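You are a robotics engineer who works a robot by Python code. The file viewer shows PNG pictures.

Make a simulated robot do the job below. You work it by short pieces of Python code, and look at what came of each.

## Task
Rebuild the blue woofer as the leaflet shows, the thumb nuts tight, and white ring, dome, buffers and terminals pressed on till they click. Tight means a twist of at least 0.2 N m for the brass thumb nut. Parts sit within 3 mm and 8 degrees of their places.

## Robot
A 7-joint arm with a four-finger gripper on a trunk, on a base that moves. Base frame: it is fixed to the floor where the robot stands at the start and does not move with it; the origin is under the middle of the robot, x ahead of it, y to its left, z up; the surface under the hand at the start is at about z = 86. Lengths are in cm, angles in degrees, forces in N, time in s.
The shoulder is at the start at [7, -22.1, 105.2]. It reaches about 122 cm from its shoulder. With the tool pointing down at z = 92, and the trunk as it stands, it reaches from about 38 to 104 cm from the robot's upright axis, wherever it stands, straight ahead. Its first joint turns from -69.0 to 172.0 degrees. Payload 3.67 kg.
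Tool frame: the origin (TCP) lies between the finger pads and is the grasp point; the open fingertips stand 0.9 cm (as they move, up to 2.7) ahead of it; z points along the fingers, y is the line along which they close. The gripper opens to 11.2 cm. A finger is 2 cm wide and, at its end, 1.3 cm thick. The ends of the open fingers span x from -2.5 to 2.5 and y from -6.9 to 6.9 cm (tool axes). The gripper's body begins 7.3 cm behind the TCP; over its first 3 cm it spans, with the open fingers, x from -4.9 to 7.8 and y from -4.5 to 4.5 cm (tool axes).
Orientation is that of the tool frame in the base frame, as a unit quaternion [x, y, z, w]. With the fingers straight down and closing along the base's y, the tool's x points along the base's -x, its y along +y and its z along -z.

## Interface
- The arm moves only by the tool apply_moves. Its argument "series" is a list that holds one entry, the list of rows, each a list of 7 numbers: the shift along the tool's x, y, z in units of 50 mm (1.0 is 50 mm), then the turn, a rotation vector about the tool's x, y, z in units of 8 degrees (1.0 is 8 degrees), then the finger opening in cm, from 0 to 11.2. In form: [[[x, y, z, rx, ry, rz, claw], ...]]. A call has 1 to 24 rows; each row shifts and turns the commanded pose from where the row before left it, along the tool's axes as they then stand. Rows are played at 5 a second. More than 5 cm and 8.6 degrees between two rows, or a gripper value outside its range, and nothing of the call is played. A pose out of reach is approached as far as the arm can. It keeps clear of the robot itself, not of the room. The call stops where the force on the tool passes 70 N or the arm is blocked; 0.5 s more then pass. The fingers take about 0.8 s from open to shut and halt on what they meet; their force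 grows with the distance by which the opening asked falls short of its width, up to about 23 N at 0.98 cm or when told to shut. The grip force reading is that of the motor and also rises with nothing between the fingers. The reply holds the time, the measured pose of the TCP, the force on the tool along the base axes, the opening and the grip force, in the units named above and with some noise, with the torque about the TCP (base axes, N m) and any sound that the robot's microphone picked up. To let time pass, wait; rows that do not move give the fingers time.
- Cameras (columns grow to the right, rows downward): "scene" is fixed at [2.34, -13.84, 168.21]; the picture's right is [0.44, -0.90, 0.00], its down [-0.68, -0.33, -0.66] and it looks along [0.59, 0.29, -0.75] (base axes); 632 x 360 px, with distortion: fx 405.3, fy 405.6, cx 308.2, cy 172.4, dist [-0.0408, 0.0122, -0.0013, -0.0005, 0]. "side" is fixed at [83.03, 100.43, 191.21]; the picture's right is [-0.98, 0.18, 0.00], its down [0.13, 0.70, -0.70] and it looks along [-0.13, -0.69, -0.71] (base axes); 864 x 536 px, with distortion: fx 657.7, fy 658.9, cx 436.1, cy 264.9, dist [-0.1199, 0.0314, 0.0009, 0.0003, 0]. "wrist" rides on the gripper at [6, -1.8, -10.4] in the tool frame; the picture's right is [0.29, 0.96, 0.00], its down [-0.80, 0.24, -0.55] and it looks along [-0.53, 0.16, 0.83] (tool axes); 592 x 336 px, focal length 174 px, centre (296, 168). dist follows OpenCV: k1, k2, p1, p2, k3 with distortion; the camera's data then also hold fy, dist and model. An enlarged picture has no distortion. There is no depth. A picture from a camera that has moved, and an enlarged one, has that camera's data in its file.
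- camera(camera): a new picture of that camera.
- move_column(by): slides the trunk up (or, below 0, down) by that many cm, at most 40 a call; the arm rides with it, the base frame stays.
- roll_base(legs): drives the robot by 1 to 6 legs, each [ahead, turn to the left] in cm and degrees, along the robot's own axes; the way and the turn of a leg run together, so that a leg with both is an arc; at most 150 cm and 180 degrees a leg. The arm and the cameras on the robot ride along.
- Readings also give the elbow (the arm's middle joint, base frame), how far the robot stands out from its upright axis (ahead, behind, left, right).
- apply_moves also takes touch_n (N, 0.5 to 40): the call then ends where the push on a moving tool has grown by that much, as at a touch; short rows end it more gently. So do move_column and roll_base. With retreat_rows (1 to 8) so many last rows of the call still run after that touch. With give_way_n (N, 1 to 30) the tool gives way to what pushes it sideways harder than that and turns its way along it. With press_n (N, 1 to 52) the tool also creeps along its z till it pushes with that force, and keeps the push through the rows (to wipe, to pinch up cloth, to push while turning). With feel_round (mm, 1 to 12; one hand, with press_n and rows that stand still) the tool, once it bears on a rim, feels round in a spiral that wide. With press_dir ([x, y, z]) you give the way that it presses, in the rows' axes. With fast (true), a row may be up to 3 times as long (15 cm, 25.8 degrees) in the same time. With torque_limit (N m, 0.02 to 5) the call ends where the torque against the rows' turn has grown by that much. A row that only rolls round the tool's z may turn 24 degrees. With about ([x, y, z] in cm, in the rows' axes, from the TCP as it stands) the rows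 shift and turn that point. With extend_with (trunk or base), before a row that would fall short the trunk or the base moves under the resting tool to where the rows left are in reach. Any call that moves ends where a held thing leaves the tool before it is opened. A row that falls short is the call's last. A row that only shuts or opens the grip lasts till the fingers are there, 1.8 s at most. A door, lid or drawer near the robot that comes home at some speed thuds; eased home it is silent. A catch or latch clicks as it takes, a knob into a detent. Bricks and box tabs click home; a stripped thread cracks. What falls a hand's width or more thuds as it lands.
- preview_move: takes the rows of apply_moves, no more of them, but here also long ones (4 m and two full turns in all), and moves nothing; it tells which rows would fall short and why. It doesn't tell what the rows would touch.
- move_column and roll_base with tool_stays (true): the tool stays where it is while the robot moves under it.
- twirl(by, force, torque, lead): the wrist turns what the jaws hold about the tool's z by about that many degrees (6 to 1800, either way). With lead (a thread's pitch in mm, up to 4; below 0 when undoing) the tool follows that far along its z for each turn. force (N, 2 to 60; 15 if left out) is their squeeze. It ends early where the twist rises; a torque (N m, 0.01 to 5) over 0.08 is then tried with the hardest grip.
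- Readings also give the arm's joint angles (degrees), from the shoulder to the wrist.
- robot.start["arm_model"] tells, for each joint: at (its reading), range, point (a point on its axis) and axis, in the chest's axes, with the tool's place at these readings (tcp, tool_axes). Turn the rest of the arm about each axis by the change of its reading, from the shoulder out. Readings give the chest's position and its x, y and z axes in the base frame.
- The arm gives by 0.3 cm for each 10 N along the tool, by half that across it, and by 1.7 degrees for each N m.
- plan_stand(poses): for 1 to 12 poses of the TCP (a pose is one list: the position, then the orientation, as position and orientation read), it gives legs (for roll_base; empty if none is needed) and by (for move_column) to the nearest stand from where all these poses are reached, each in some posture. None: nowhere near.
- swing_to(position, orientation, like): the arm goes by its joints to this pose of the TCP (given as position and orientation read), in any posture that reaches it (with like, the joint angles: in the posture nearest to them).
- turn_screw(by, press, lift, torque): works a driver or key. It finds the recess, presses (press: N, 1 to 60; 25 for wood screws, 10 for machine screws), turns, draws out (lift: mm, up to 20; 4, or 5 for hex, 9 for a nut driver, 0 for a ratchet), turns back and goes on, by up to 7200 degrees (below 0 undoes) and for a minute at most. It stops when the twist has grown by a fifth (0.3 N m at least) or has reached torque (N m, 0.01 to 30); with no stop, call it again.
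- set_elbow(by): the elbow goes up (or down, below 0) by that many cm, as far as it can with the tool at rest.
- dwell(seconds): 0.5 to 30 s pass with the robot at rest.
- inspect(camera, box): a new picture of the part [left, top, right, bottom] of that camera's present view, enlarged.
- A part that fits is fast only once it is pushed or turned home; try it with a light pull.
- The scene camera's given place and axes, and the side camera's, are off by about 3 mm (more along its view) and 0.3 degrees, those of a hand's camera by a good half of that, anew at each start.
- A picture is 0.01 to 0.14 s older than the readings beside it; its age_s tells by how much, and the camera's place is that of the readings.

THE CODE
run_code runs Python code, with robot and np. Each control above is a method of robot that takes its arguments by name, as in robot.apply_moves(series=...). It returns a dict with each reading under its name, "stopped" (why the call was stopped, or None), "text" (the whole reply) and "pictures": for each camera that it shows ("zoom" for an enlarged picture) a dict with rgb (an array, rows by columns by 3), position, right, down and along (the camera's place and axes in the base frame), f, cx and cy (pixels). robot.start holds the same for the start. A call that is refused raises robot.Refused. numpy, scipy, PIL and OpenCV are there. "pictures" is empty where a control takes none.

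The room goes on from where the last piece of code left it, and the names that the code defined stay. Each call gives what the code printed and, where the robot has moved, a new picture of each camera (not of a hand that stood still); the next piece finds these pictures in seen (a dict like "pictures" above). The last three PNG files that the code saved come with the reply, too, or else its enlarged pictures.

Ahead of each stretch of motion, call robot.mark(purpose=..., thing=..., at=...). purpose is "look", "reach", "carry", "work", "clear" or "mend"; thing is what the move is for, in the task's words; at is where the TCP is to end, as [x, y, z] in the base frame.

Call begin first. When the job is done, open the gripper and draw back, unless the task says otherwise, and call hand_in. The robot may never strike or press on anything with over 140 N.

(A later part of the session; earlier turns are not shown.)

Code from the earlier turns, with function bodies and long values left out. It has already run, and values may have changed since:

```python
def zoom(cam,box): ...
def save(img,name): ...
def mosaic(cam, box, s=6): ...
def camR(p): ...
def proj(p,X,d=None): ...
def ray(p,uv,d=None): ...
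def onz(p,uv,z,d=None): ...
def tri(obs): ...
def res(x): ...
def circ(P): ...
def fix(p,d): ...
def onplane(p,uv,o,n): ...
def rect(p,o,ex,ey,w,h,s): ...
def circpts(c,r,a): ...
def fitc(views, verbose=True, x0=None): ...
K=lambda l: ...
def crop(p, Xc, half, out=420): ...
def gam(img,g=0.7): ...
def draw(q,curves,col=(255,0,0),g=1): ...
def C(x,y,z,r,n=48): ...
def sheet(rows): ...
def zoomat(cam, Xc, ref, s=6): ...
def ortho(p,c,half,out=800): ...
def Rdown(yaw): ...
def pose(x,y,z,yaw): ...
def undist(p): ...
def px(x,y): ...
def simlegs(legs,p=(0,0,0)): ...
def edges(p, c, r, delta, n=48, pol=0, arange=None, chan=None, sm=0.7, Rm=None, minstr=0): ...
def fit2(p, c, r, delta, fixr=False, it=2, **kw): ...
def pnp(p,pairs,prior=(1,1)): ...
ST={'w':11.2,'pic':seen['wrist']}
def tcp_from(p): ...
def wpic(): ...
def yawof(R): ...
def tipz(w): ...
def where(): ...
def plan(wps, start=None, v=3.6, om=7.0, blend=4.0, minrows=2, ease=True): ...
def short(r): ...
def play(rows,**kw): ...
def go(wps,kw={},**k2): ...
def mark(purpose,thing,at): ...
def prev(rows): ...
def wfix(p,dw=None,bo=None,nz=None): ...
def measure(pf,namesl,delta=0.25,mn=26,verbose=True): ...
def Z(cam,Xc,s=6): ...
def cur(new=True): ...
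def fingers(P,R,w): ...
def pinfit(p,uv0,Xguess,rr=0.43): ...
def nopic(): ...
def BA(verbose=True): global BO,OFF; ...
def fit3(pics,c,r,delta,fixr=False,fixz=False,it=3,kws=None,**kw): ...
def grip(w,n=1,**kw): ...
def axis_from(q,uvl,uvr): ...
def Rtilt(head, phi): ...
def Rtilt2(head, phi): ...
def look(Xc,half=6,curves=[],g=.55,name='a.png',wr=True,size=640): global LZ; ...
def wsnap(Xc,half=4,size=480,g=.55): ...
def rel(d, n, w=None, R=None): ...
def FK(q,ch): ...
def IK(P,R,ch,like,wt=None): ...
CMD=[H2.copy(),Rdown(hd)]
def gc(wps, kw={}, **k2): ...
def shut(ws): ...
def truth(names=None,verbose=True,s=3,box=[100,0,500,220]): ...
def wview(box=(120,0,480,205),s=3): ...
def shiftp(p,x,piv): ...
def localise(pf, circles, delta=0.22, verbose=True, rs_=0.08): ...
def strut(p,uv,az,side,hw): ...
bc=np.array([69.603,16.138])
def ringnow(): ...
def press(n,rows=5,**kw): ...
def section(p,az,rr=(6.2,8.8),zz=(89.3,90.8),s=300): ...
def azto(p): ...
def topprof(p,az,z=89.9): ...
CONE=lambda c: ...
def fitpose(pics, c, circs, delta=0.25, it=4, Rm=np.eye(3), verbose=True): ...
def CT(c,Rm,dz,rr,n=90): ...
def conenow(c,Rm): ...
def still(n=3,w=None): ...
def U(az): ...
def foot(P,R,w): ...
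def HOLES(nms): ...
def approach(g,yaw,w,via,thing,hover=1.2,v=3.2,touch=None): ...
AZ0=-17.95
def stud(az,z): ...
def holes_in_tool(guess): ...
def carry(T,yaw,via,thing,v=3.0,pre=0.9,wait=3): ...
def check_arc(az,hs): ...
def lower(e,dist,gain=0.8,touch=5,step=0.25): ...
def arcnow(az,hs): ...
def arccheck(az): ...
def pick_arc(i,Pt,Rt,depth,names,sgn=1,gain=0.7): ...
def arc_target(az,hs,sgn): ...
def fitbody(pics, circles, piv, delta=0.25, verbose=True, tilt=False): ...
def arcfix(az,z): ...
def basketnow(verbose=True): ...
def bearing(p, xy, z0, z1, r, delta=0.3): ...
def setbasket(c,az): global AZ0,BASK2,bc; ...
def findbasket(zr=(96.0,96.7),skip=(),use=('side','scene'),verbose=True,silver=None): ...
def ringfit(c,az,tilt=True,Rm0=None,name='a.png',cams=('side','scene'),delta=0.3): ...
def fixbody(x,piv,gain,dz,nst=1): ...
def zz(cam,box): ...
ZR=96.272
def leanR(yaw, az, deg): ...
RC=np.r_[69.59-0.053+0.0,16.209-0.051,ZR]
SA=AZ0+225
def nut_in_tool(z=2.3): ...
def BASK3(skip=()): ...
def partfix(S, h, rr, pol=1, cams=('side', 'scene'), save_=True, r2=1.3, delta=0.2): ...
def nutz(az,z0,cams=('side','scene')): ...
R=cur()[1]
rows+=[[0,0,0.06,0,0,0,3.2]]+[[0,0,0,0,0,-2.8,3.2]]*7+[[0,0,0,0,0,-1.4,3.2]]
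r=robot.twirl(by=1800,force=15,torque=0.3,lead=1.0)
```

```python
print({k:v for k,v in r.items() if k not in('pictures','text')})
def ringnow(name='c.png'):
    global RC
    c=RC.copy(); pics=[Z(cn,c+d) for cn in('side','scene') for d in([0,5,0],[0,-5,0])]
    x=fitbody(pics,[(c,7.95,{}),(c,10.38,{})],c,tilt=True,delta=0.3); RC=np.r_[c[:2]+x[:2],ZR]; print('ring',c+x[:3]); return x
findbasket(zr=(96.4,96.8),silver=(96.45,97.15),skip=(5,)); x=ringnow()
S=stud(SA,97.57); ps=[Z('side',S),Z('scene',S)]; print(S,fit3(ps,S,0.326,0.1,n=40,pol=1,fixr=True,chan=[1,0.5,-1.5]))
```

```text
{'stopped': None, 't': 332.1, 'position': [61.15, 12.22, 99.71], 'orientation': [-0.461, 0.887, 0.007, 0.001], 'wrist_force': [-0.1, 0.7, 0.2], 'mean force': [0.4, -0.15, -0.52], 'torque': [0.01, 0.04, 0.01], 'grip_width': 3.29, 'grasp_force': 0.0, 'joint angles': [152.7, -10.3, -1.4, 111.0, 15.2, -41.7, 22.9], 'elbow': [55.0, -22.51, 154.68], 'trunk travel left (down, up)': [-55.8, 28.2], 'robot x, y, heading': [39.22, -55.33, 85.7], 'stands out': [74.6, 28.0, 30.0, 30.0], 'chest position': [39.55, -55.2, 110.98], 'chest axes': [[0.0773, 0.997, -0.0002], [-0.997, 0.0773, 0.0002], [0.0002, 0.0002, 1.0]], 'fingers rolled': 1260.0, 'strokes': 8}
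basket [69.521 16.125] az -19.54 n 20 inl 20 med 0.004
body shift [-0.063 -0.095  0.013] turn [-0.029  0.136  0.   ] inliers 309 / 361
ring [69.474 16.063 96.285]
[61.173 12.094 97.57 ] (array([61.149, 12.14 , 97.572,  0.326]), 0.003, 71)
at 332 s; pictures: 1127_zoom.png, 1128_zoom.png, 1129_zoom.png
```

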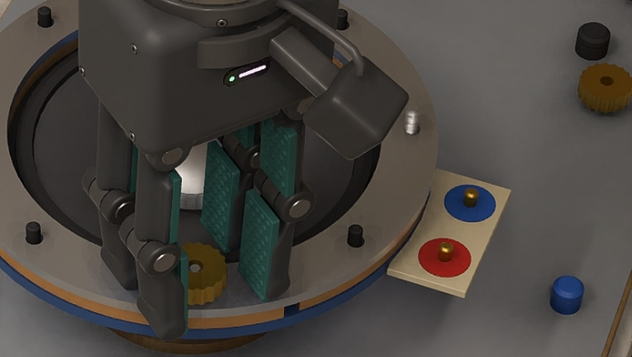

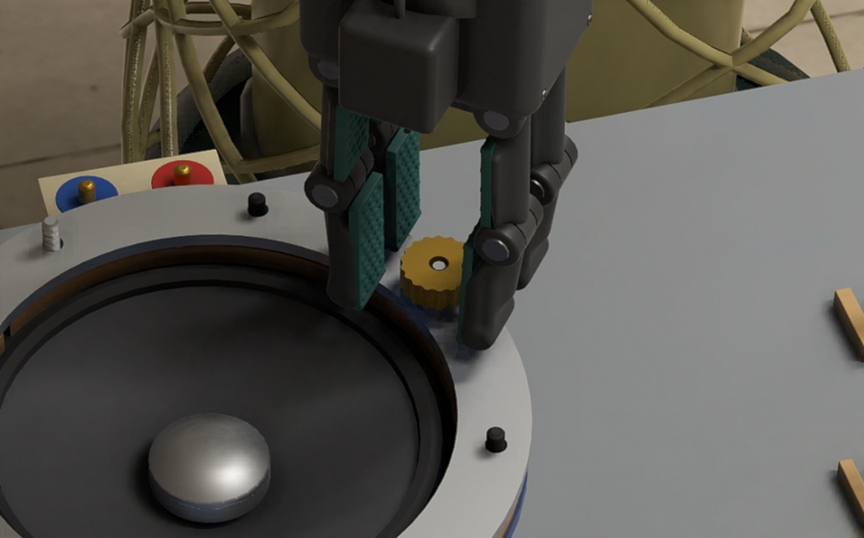

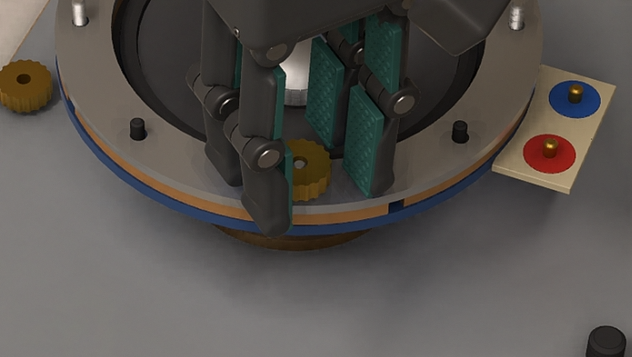

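```python
r=robot.twirl(by=720,force=15,torque=0.3,lead=1.0); print(r['text'],r['stopped'])
ST['w']=r['grip_width']
where()
findbasket(zr=(96.4,96.8),silver=(96.45,97.15),skip=(5,)); x=ringnow()
S=stud(SA,97.55); ps=[Z('side',S),Z('scene',S)]; print(S,fit3(ps,S,0.326,0.1,n=40,pol=1,fixr=True,chan=[1,0.5,-1.5])); h=nut_in_tool(1.9)
```

```text
t: 359.4
position: [61.1, 12.18, 99.71]
orientation: [0.927, 0.376, -0.001, -0.002]
wrist_force: [0.2, 0.4, 0.1]
mean force: [0.08, 0.22, 0.31]
torque: [0.0, 0.01, 0.0]
grip_width: 3.24
grasp_force: 0.1
joint angles: [144.9, 23.2, 27.2, 110.7, -43.7, -52.4, -96.6]
elbow: [83.49, -21.06, 148.93]
trunk travel left (down, up): [-55.8, 28.2]
robot x, y, heading: [39.22, -55.33, 85.7]
stands out: [77.0, 28.0, 30.0, 50.1]
chest position: [39.57, -55.21, 110.98]
chest axes: [[0.0773, 0.997, -0.0002], [-0.997, 0.0773, 0.0004], [0.0004, 0.0001, 1.0]]
fingers rolled: 174.0
strokes: 4
stopped: the twist at the wrist rose to the torque asked for the twist at the wrist rose to the torque asked for
TCP(map) [60.989 12.168 99.717] yaw -135.81 lean [-0.29  0.24]
basket [69.523 16.124] az -19.45 n 25 inl 24 med 0.009
body shift [-0.011 -0.003  0.013] turn [-0.005  0.071  0.   ] inliers 329 / 379
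ring [69.463 16.06  96.285]
[61.175 12.093 97.55 ] (array([61.149, 12.123, 97.554,  0.326]), 0.002, 71)
hole in tool [ 0.09  -0.017  1.962] (0.001, 50)
at 359 s; pictures: scene, wrist, side, b.png
```

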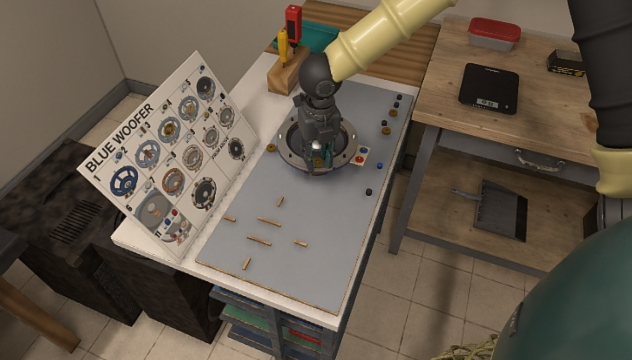

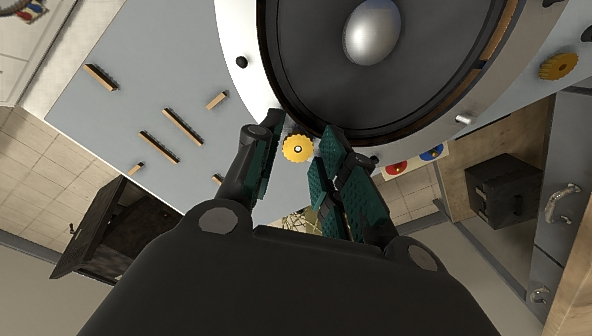

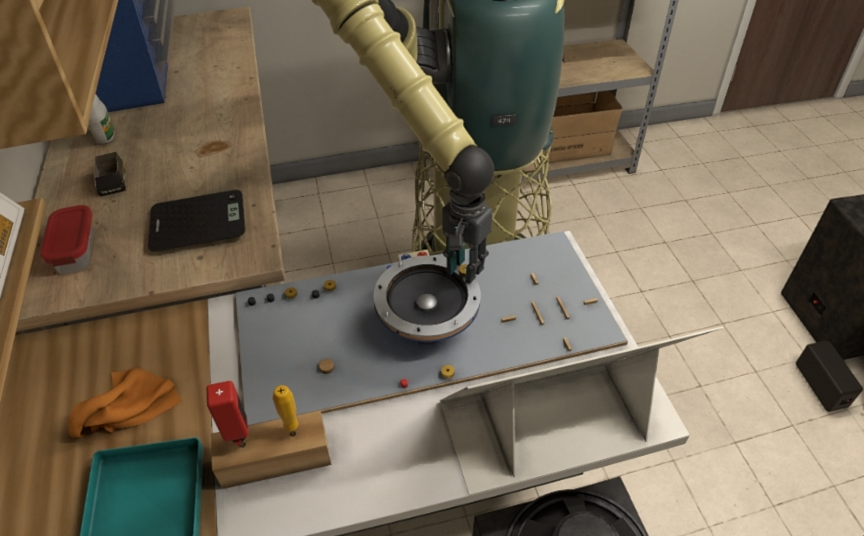

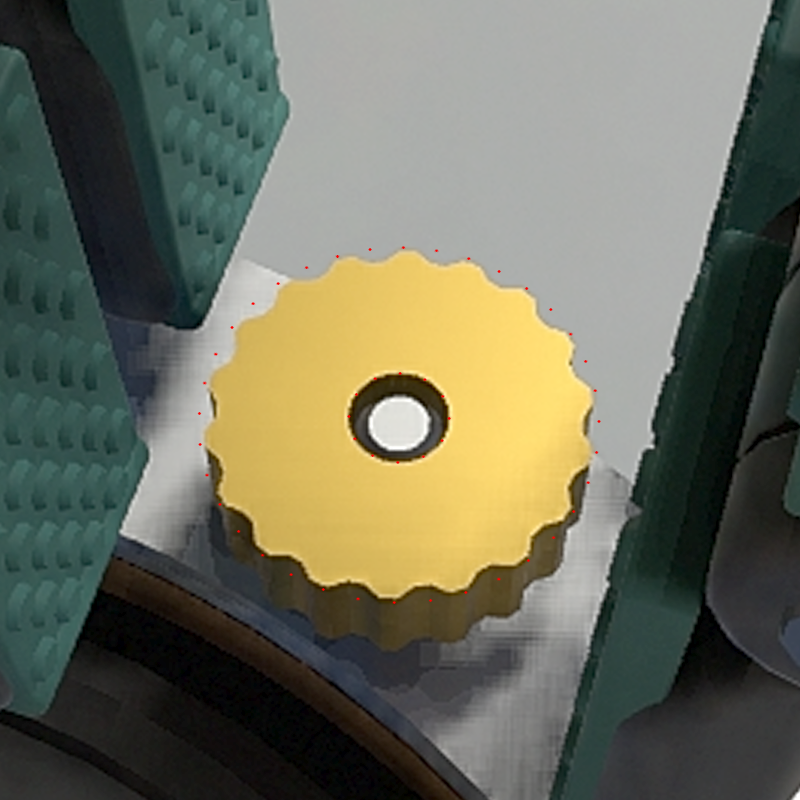

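```python
def sync():
    P,R=cur(); r=ST.get('r'); CMD[0]=P; CMD[1]=R
P,R=cur(); CMD[0]=np.array([61.07,12.13,99.7]); CMD[1]=R
N=np.array([67.839,29.118,88.5]); azb=np.degrees(np.arctan2(*(bc-N[:2])[::-1]))%360; print(azb,np.linalg.norm(bc-N[:2]))
RG=leanR(azb,azb,1.0); print(RG.apply([0,0,1]),RG.apply([1,0,0]))
g=N-[0,0,0.5]-(2.67-0.3)*RG.apply([0,0,1]); print(g)
pre=g-0.45*U(azb)+[0,0,1.15]
P0=CMD[0].copy()
wps=[(P0+[0,0,3.2],None,3.5),(np.r_[pre[:2]+[-1,-1.0],102.2],azb-8,3.6),(pre+[0,0.4,7.0],RG,3.6),(pre,RG,3.6)]
rows=plan(wps,start=tuple(CMD),v=3.0,blend=2.5); print(len(rows))
pv=robot.preview_move(series=[rows]); print(pv['text'][:500])
```

```text
277.38358506406627 13.102839480465667
[ 0.002 -0.017 -1.   ] [-0.128  0.992 -0.017]
[67.834 29.159 90.37 ]
14
every row is in reach
at 359 s; pictures: scene, wrist, side
```

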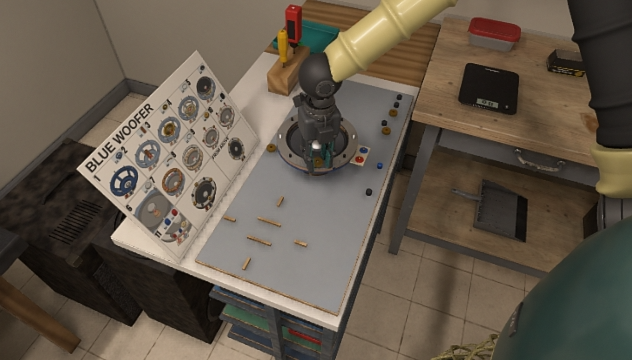

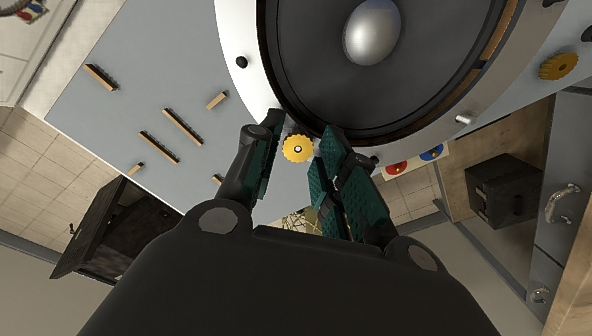

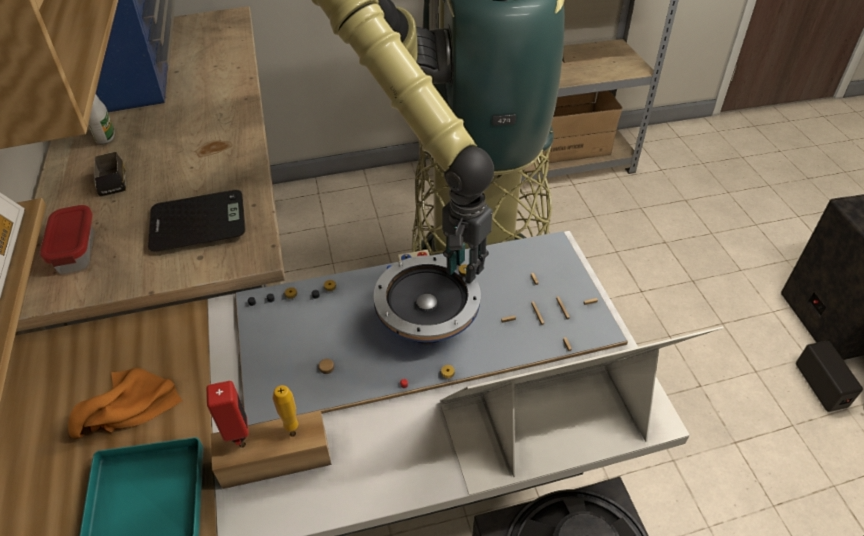

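```python
mark('clear','brass thumb nut',P0+[0,0,3.2])
gc([(P0+[0,0,1.5],None,3.4)],v=0.8,ease=False)
mark('reach','brass thumb nut',g)
gc(wps,v=3.0,blend=2.0)
play(still(2))
def see_at(c,rr=0.326,pol=1,r2=1.3,delta=0.25,**kw):
    # the thing's true place is c; returns the hand's true place from where the wrist camera sees it
    P,R=cur(); p=Z('wrist',c,4)
    o=fit3([p],c,rr,delta,n=48,pol=pol,fixr=True,**kw); d=o[0][:3]-c
    o2=fit3([p],o[0][:3],rr,0.08,n=48,pol=pol,fixr=True,**kw)
    print('seen off',d,o[1:],'true TCP',P-d,'CMD',CMD[0])
    save(draw(crop(p,c,3.5,800),[C(*o[0][:3],rr,12),C(*o[0][:3],r2,36)]+fingers(P,R,ST['w']),g=.7),'b.png'); return P-d,R
Pt,Rt=see_at(N)
look(N+[0,0,4],8,fingers(Pt,Rt,3.6),size=800,wr=False)
```

```text
t: 360.4 | position: [61.02, 12.08, 101.06] | wrist_force: [0.1, 0.2, 0.0] | torque: [0.01, 0.02, 0.01] | grip_width: 3.43 | grasp_force: 0.1 | joint angles: [145.9, 23.5, 27.6, 110.4, -43.0, -53.7, -97.1] | joints allow a turn about the tool's z of: [180.0, -90.0]
t: 363.5 | position: [67.73, 29.56, 91.25] | wrist_force: [-0.4, 0.3, 0.6] | torque: [0.0, -0.03, 0.01] | grip_width: 3.51 | grasp_force: 0.1 | joint angles: [121.6, 26.1, 38.0, 82.3, -52.3, -63.8, -158.6] | joints allow a turn about the tool's z of: [330.0, -20.0]
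t: 363.9 | position: [67.71, 29.56, 91.27] | wrist_force: [0.3, 0.1, -0.4] | mean force: [0.27, 0.04, 0.02] | torque: [0.01, 0.01, 0.01] | grip_width: 3.51 | grasp_force: 0.0 | joint angles: [121.7, 26.1, 38.0, 82.3, -52.3, -63.8, -158.5] | joints allow a turn about the tool's z of: [330.0, -20.0]
seen off [ 0.464 -1.539 -2.999] (0.029, 25) true TCP [67.114 30.953 94.368] CMD [67.776 29.605 91.52 ]
at 364 s; pictures: scene, wrist, side, b.png, a.png
```

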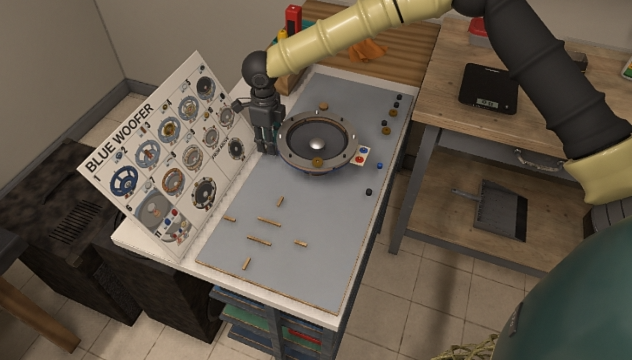

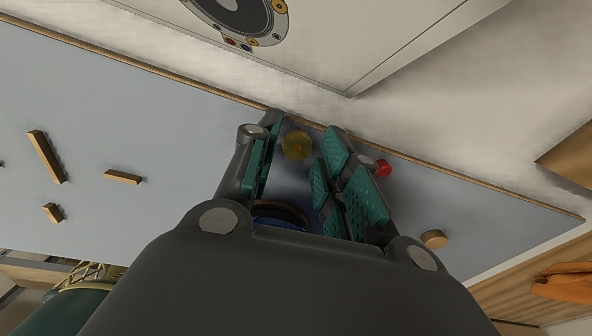

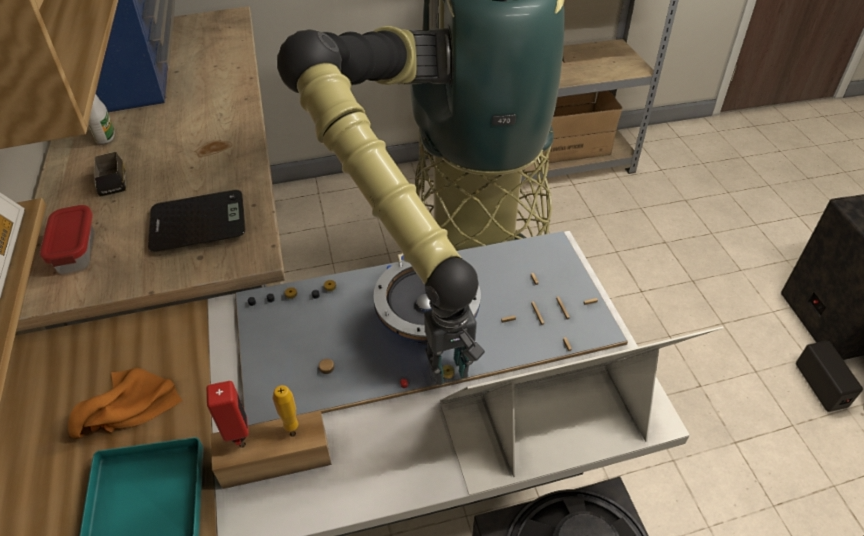

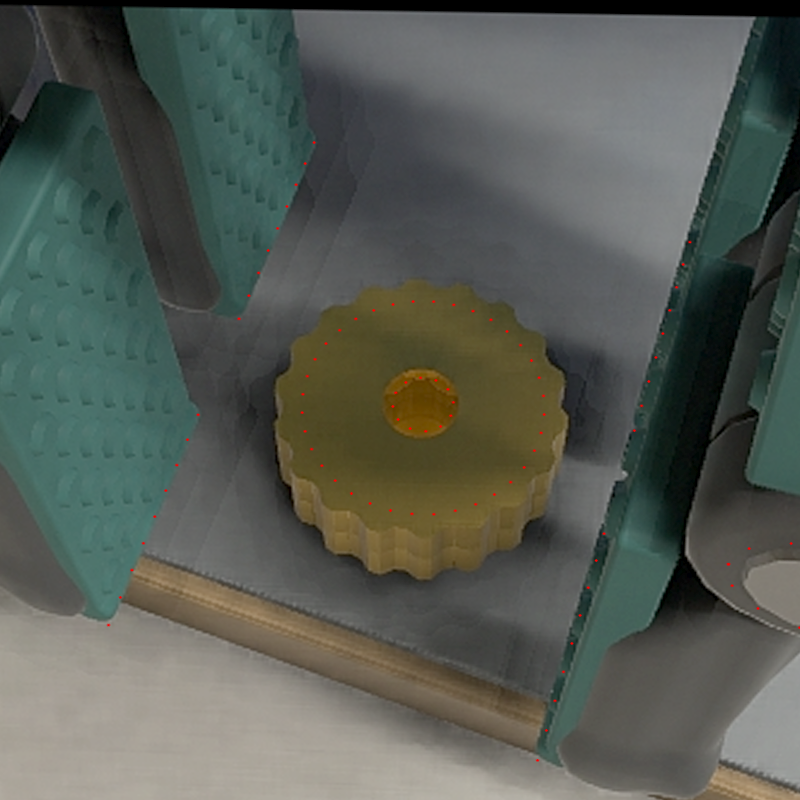

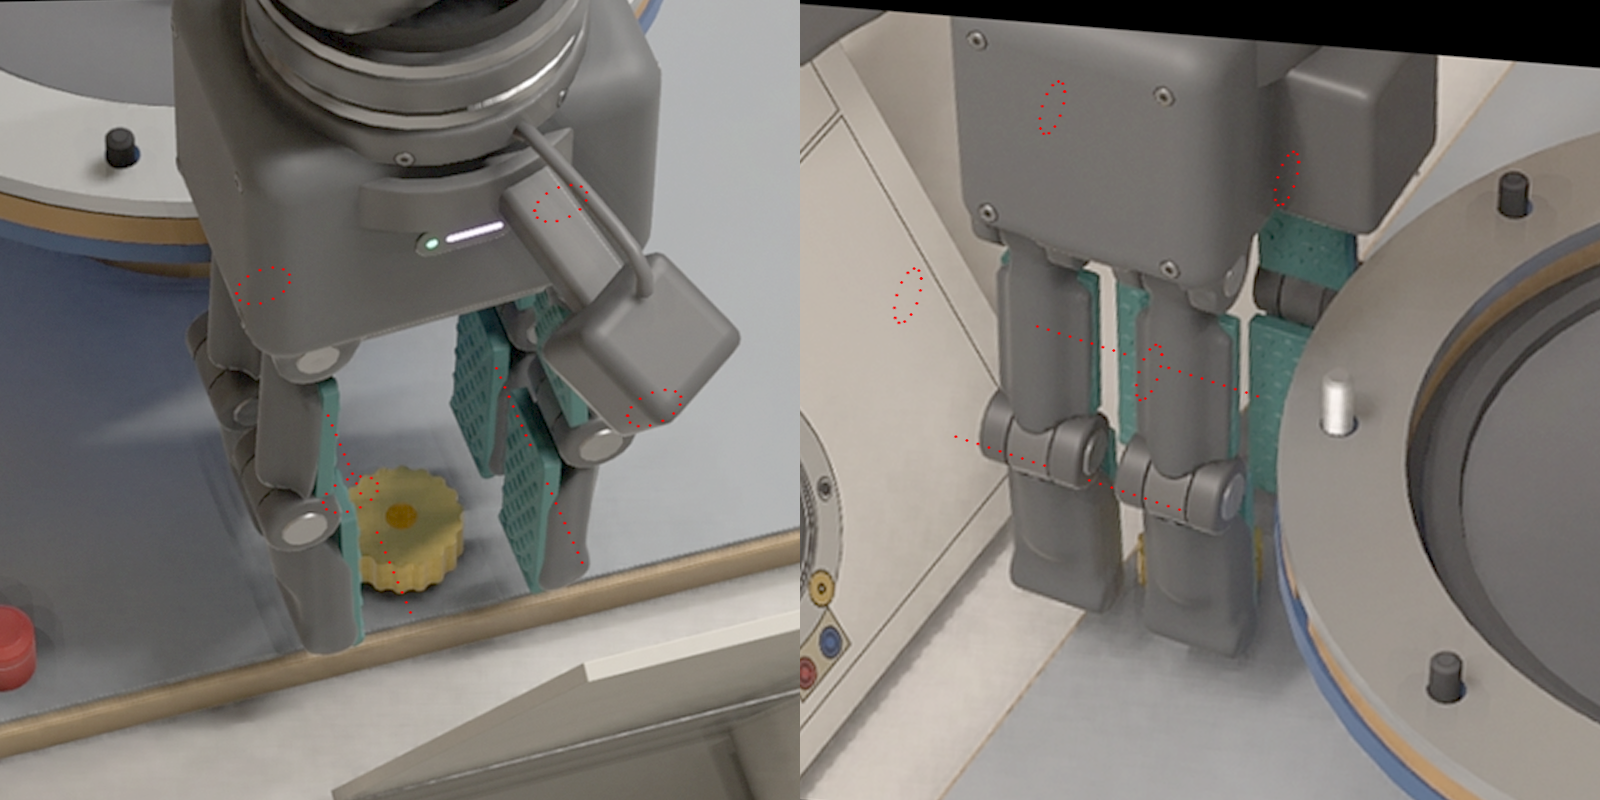

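```python
Pt,Rt=see_at(N,pol=0,delta=0.3)
look(N+[0,0,2],5,fingers(Pt,Rt,3.51),size=800,wr=False)
```

```text
seen off [-0.261  0.149  0.408] (0.003, 50) true TCP [67.839 29.265 90.961] CMD [67.776 29.605 91.52 ]
at 364 s; pictures: b.png, a.png
```

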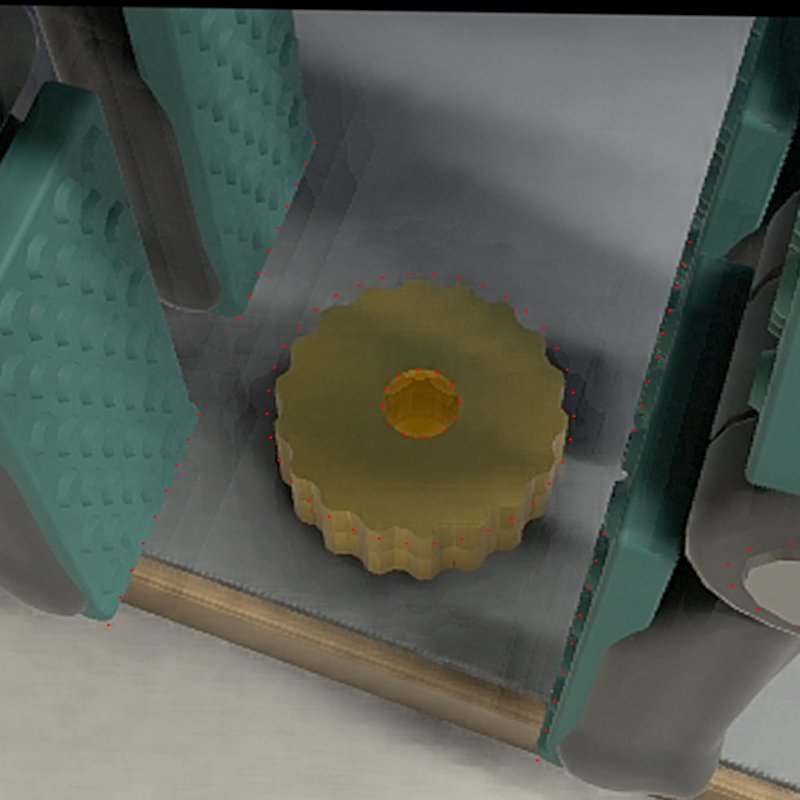

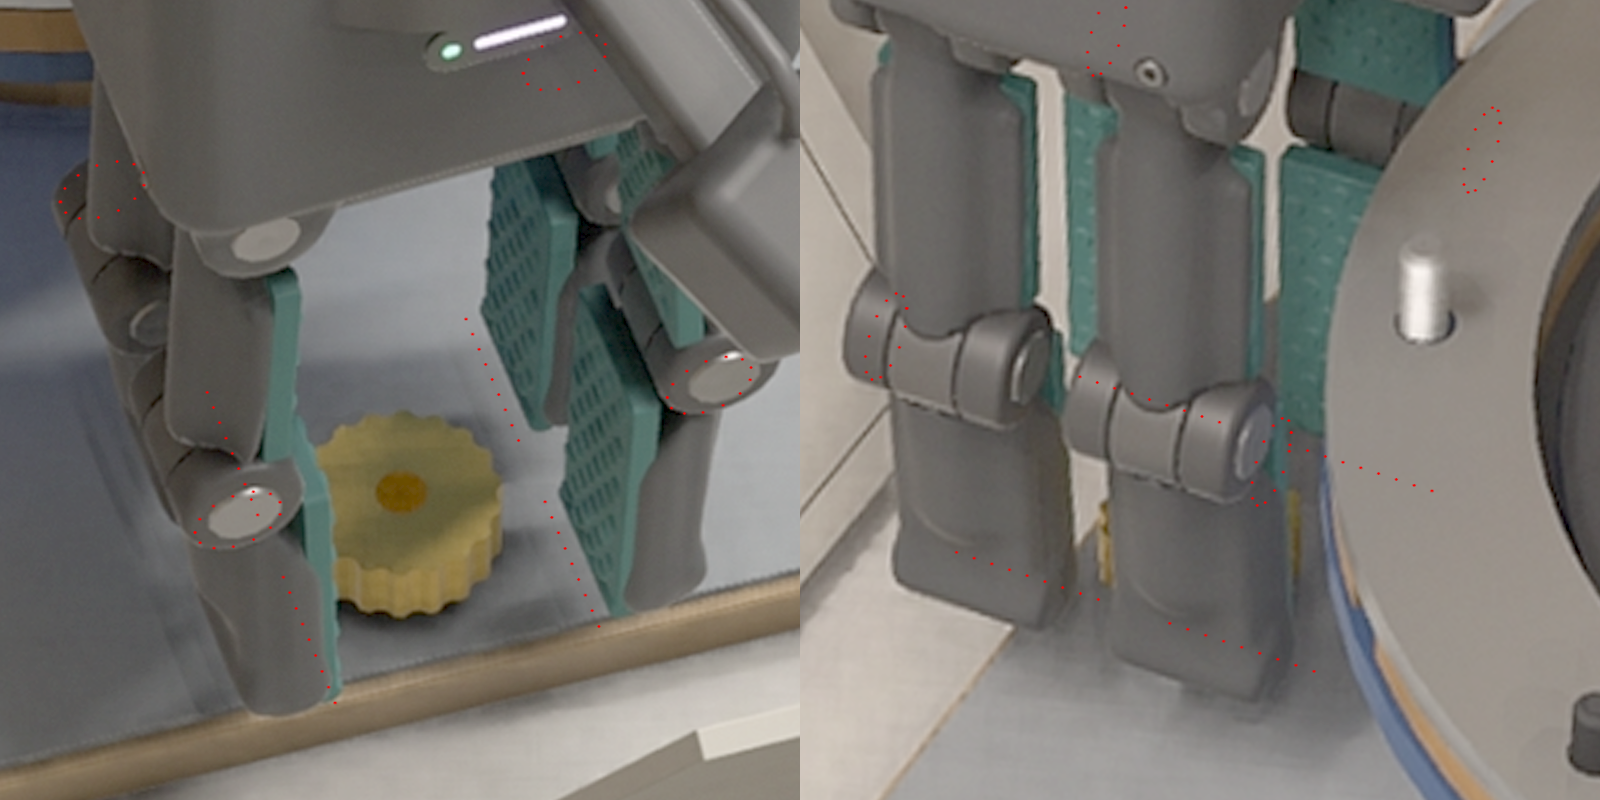

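```python
def see_at(c,rr=0.326,pol=0,r2=1.3,delta=0.3,zt=None,show=True,**kw):
    P,R=cur(); p=Z('wrist',c,4)
    if zt is None: zt=(P[2]+ST['r']['position'][2]+CMD[0][2])/3
    c2=np.array(c,float)+[0,0,P[2]-zt]
    o=fit3([p],c2,rr,delta,n=48,pol=pol,fixr=True,fixz=True,it=4,**kw); d=o[0][:3]-c
    print('seen off',d,o[1:],'true TCP',P-d,'CMD',CMD[0],'thing in tool',R.inv().apply(c-(P-d)))
    if show: save(draw(crop(p,c,3.5,800),[C(*o[0][:3],rr,12),C(*o[0][:3],r2,36)]+fingers(P,R,ST['w']),g=.7),'b.png')
    return P-d,R
Pt,Rt=see_at(N)
CMD[0]=CMD[0]+0.6*(Pt-CMD[0])
r=gc([(g,None,3.55)],v=0.25,minrows=2,ease=False,kw=dict(touch_n=4))
assert not r['stopped']
Pt,Rt=see_at(N)
look(N+[0,0,2],5,fingers(Pt,Rt,3.51),size=800,wr=False)
```

```text
seen off [-0.167 -0.061 -0.017] (0.003, 49) true TCP [67.745 29.476 91.386] CMD [67.776 29.605 91.52 ] thing in tool [-0.303  0.049  2.894]
t: 365.3 | position: [67.9, 29.35, 90.2] | wrist_force: [-0.5, -0.2, -1.1] | torque: [-0.02, -0.03, -0.03] | grip_width: 3.51 | grasp_force: 0.1 | joint angles: [121.2, 26.3, 37.6, 82.7, -52.6, -62.9, -158.4] | joints allow a turn about the tool's z of: [330.0, -20.0]
seen off [-0.174  0.012 -0.012] (0.007, 50) true TCP [67.917 29.255 90.279] CMD [67.834 29.159 90.37 ] thing in tool [-0.087 -0.094  1.781]
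at 365 s; pictures: scene, wrist, side, b.png, a.png
```

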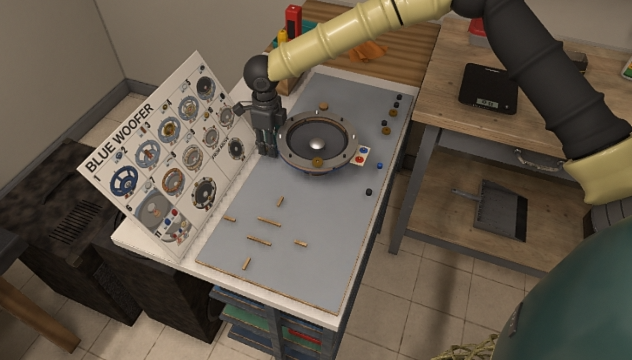

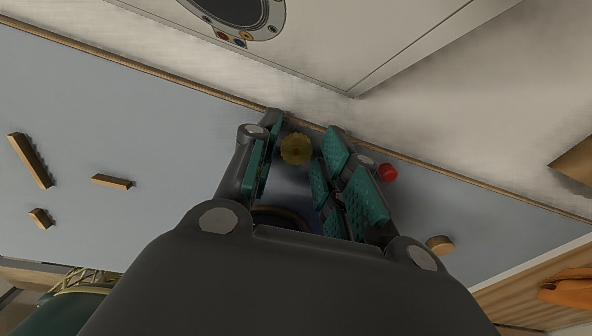

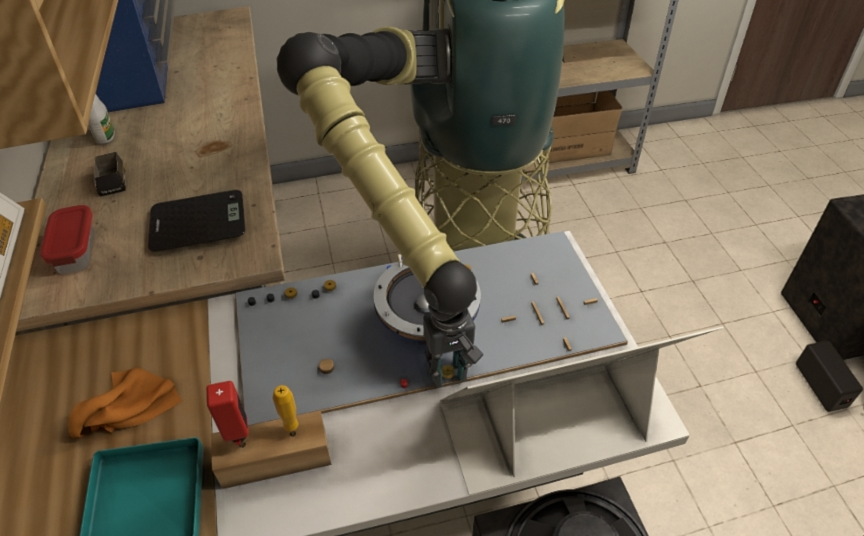

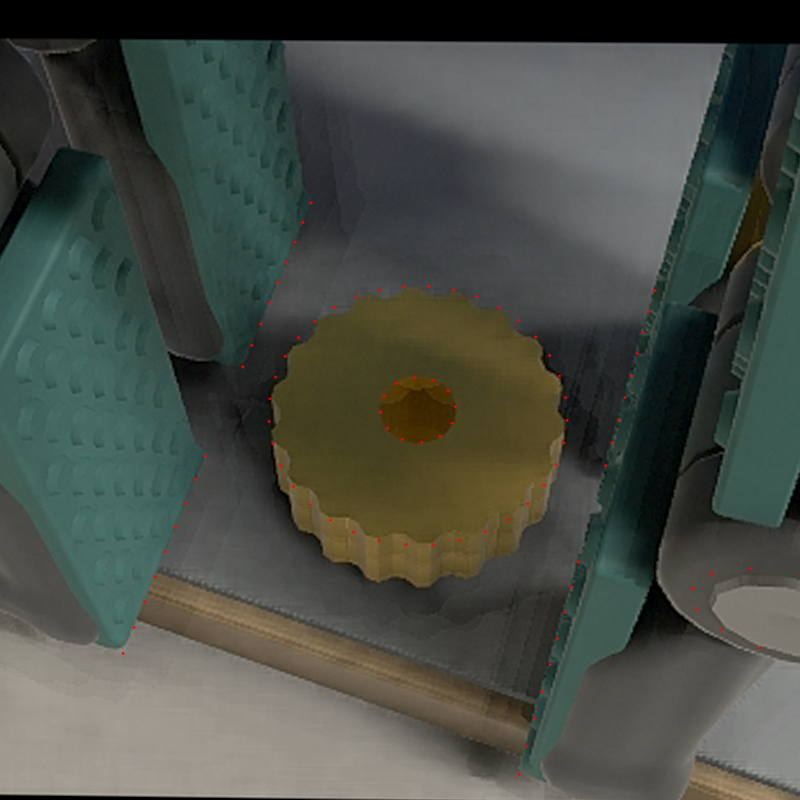

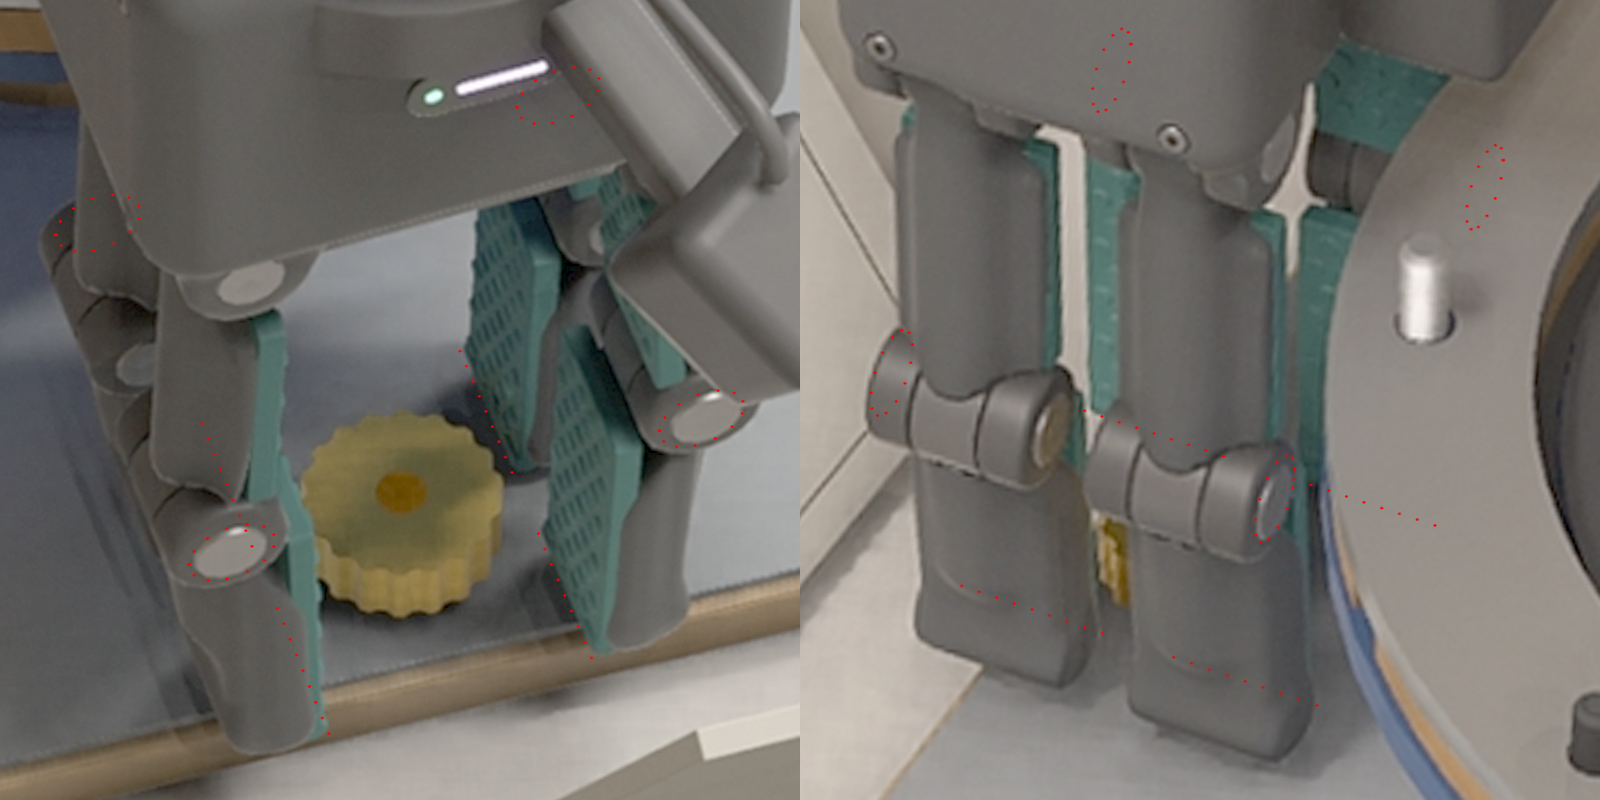

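```python
r=play(rel([-0.05,-0.06,0],1,w=3.05,R=CMD[1]))
r=shut([2.7,2.35,2.0,1.6,1.0]); assert 1.95<r['grip_width']<2.45
h=nut_in_tool(1.8)
CMD[0]=np.array([67.85,29.17,90.32]); P0=CMD[0].copy()
SA=AZ0+45; T=stud(SA,99.2+1.82)
r=carry(T,258,[(P0+[0,0.25,0.8],None,None),(P0+[0,0.7,4.0],None,None),(np.r_[P0[:2]+[0.3,0.9],101.8],272,None),(np.r_[T[:2]+[-0.8,0.8],103.2],260,None)],'brass thumb nut',v=2.6,pre=0.8)
h=nut_in_tool(1.8)
out,Pt,Rt=partfix(stud(SA,99.2),h,0.326,pol=0)
```

```text
t: 366.3 | position: [67.93, 29.3, 90.15] | wrist_force: [0.2, 0.2, -0.1] | torque: [0.02, -0.02, 0.05] | grip_width: 3.03 | grasp_force: 0.2 | joint angles: [121.2, 26.4, 37.7, 82.8, -52.7, -62.9, -158.8] | joints allow a turn about the tool's z of: [330.0, -20.0]
t: 367.5 | position: [67.9, 29.3, 90.18] | wrist_force: [0.4, -0.1, 1.5] | mean force: [0.15, -0.08, 0.25] | torque: [0.0, 0.0, 0.0] | grip_width: 2.1 | grasp_force: 21.9 | joint angles: [121.3, 26.2, 37.5, 82.9, -52.9, -62.8, -158.6] | joints allow a turn about the tool's z of: [330.0, -20.0]
hole in tool [-1.196  0.332  4.097] (0.021, 28)
t: 370.5 | position: [77.98, 20.24, 101.81] | wrist_force: [-0.4, 0.5, 0.2] | torque: [0.0, -0.02, 0.0] | grip_width: 2.1 | grasp_force: 22.1 | joint angles: [138.6, 37.4, 30.5, 95.0, -52.2, -67.0, -143.1] | joints allow a turn about the tool's z of: [310.0, -30.0]
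t: 371.9 | position: [77.95, 20.16, 101.12] | wrist_force: [-0.2, -0.3, -1.1] | mean force: [-0.34, 0.1, -0.47] | torque: [-0.02, 0.03, 0.02] | grip_width: 2.1 | grasp_force: 21.7 | joint angles: [138.1, 37.3, 30.3, 95.2, -52.4, -66.3, -143.0] | joints allow a turn about the tool's z of: [310.0, -30.0]
hole in tool [ 0.028 -0.022  1.618] (0.001, 50)
true TCP [ 77.895  20.117 101.164] yaw -101.74 lean [-0.14  0.08] corr [0.089 0.003 0.028] [0.007 0.019 0.002] inliers 207 / 236
by wrist [-0.01   0.029  0.346]
by side [0.007 0.094 0.346] (0.00480716868957104, 40)
by scene [ 0.063 -0.039  0.346] (0.05587978665532389, 11)
at 372 s; pictures: scene, wrist, side, b.png, a.png
```

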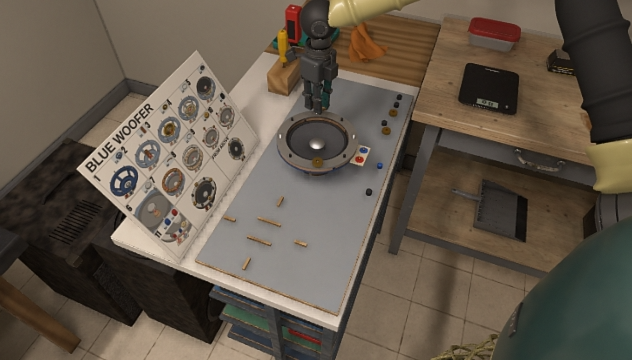

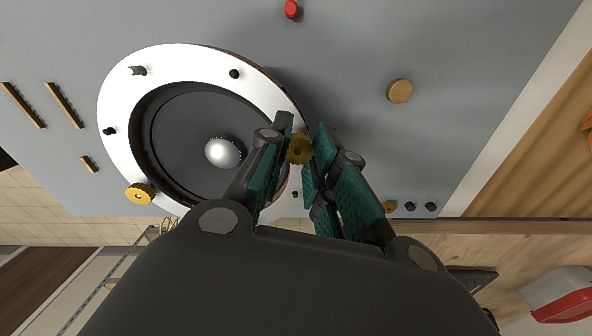

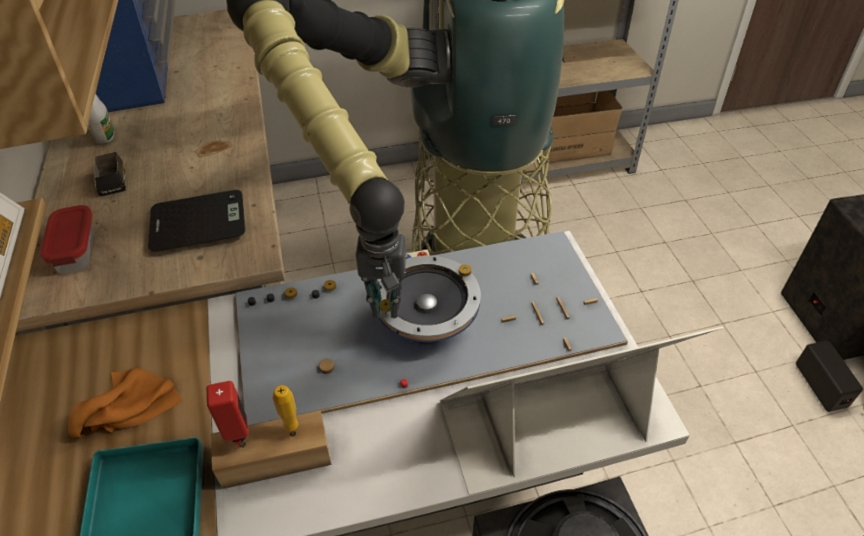

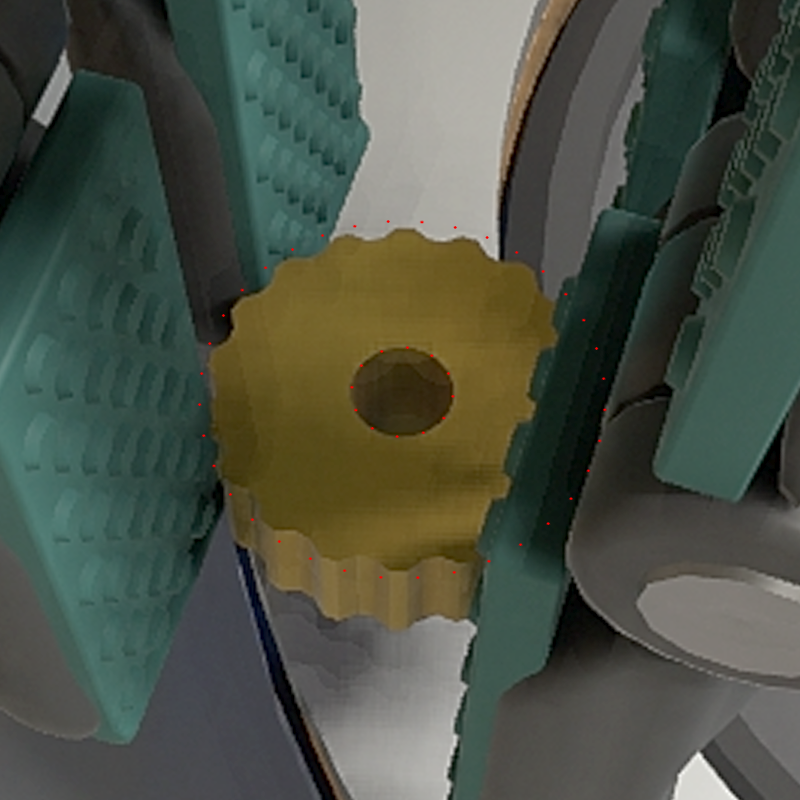

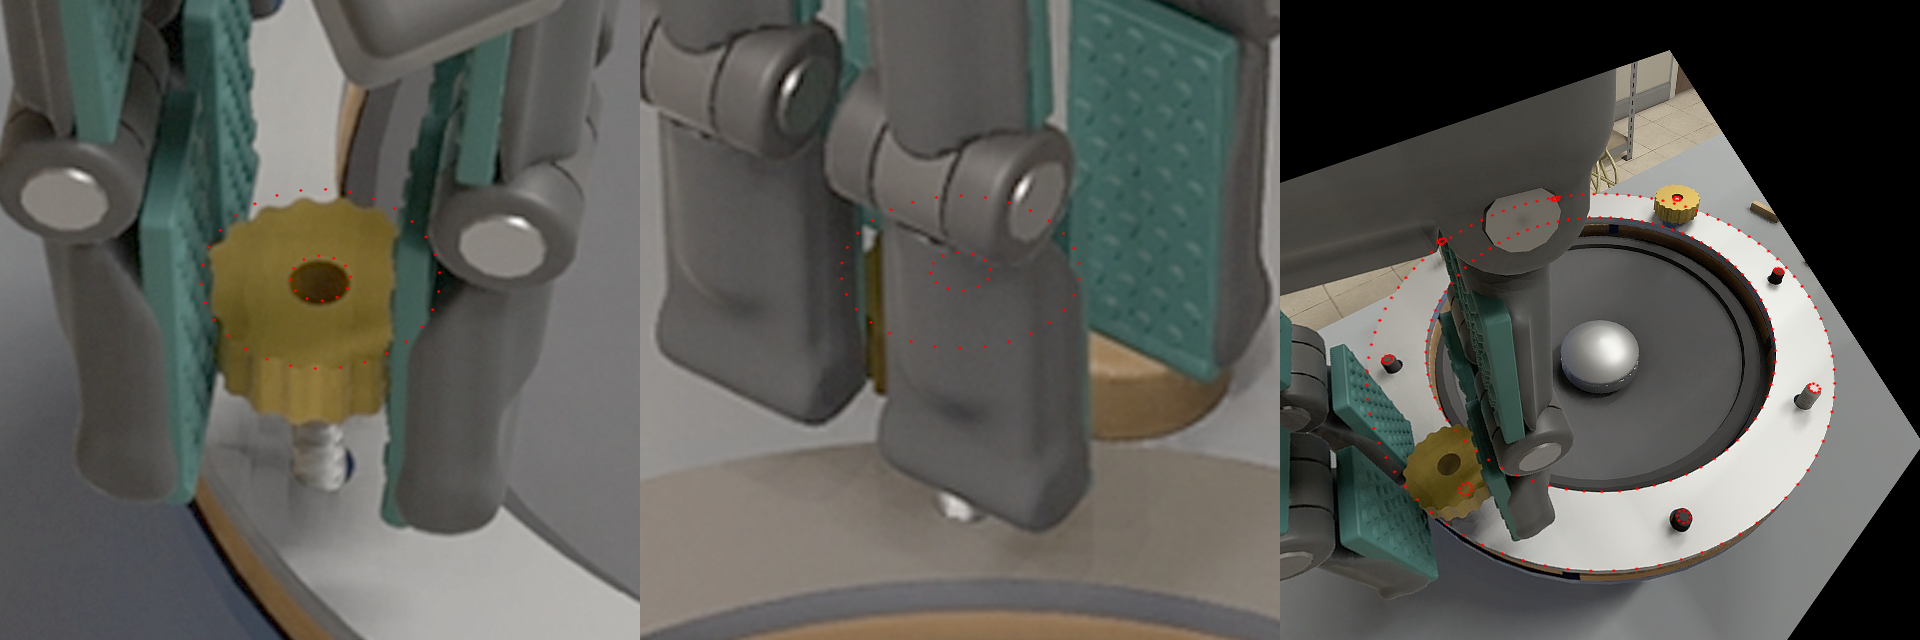

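```python
mark('carry','brass thumb nut',stud(SA,99.7))
r=lower(np.array([0,-0.02]),1.62,gain=0.6,touch=4,step=0.18)
r=robot.dwell(seconds=0.5); short(r); where()
nutz(SA,97.98,cams=('side',))
```

```text
t: 373.9 | position: [77.87, 20.21, 100.38] | wrist_force: [0.4, -1.0, 1.2] | torque: [-0.02, -0.06, -0.03] | grip_width: 2.1 | grasp_force: 21.1 | joint angles: [137.7, 37.2, 30.1, 95.3, -52.6, -65.7, -142.8] | joints allow a turn about the tool's z of: [310.0, -30.0] | stopped in row 8: the force on the tool changed by as much as was asked; the commanded pose now lies on the row's line, as far along as the tool got
t: 374.5 | position: [77.88, 20.21, 100.38] | wrist_force: [0.9, -1.1, -1.2] | mean force: [1.31, -0.92, -0.19] | torque: [-0.01, -0.03, 0.01] | grip_width: 2.1 | grasp_force: 21.8 | joint angles: [137.7, 37.2, 30.1, 95.3, -52.6, -65.7, -142.8]
TCP(map) [ 77.743  20.138 100.337] yaw -101.73 lean [-0.09 -0.02]
side nut top z 97.940 side off [-0.037  0.002] (0.020828259661577142, 16)
at 374 s; pictures: scene, wrist, side, a.png
```

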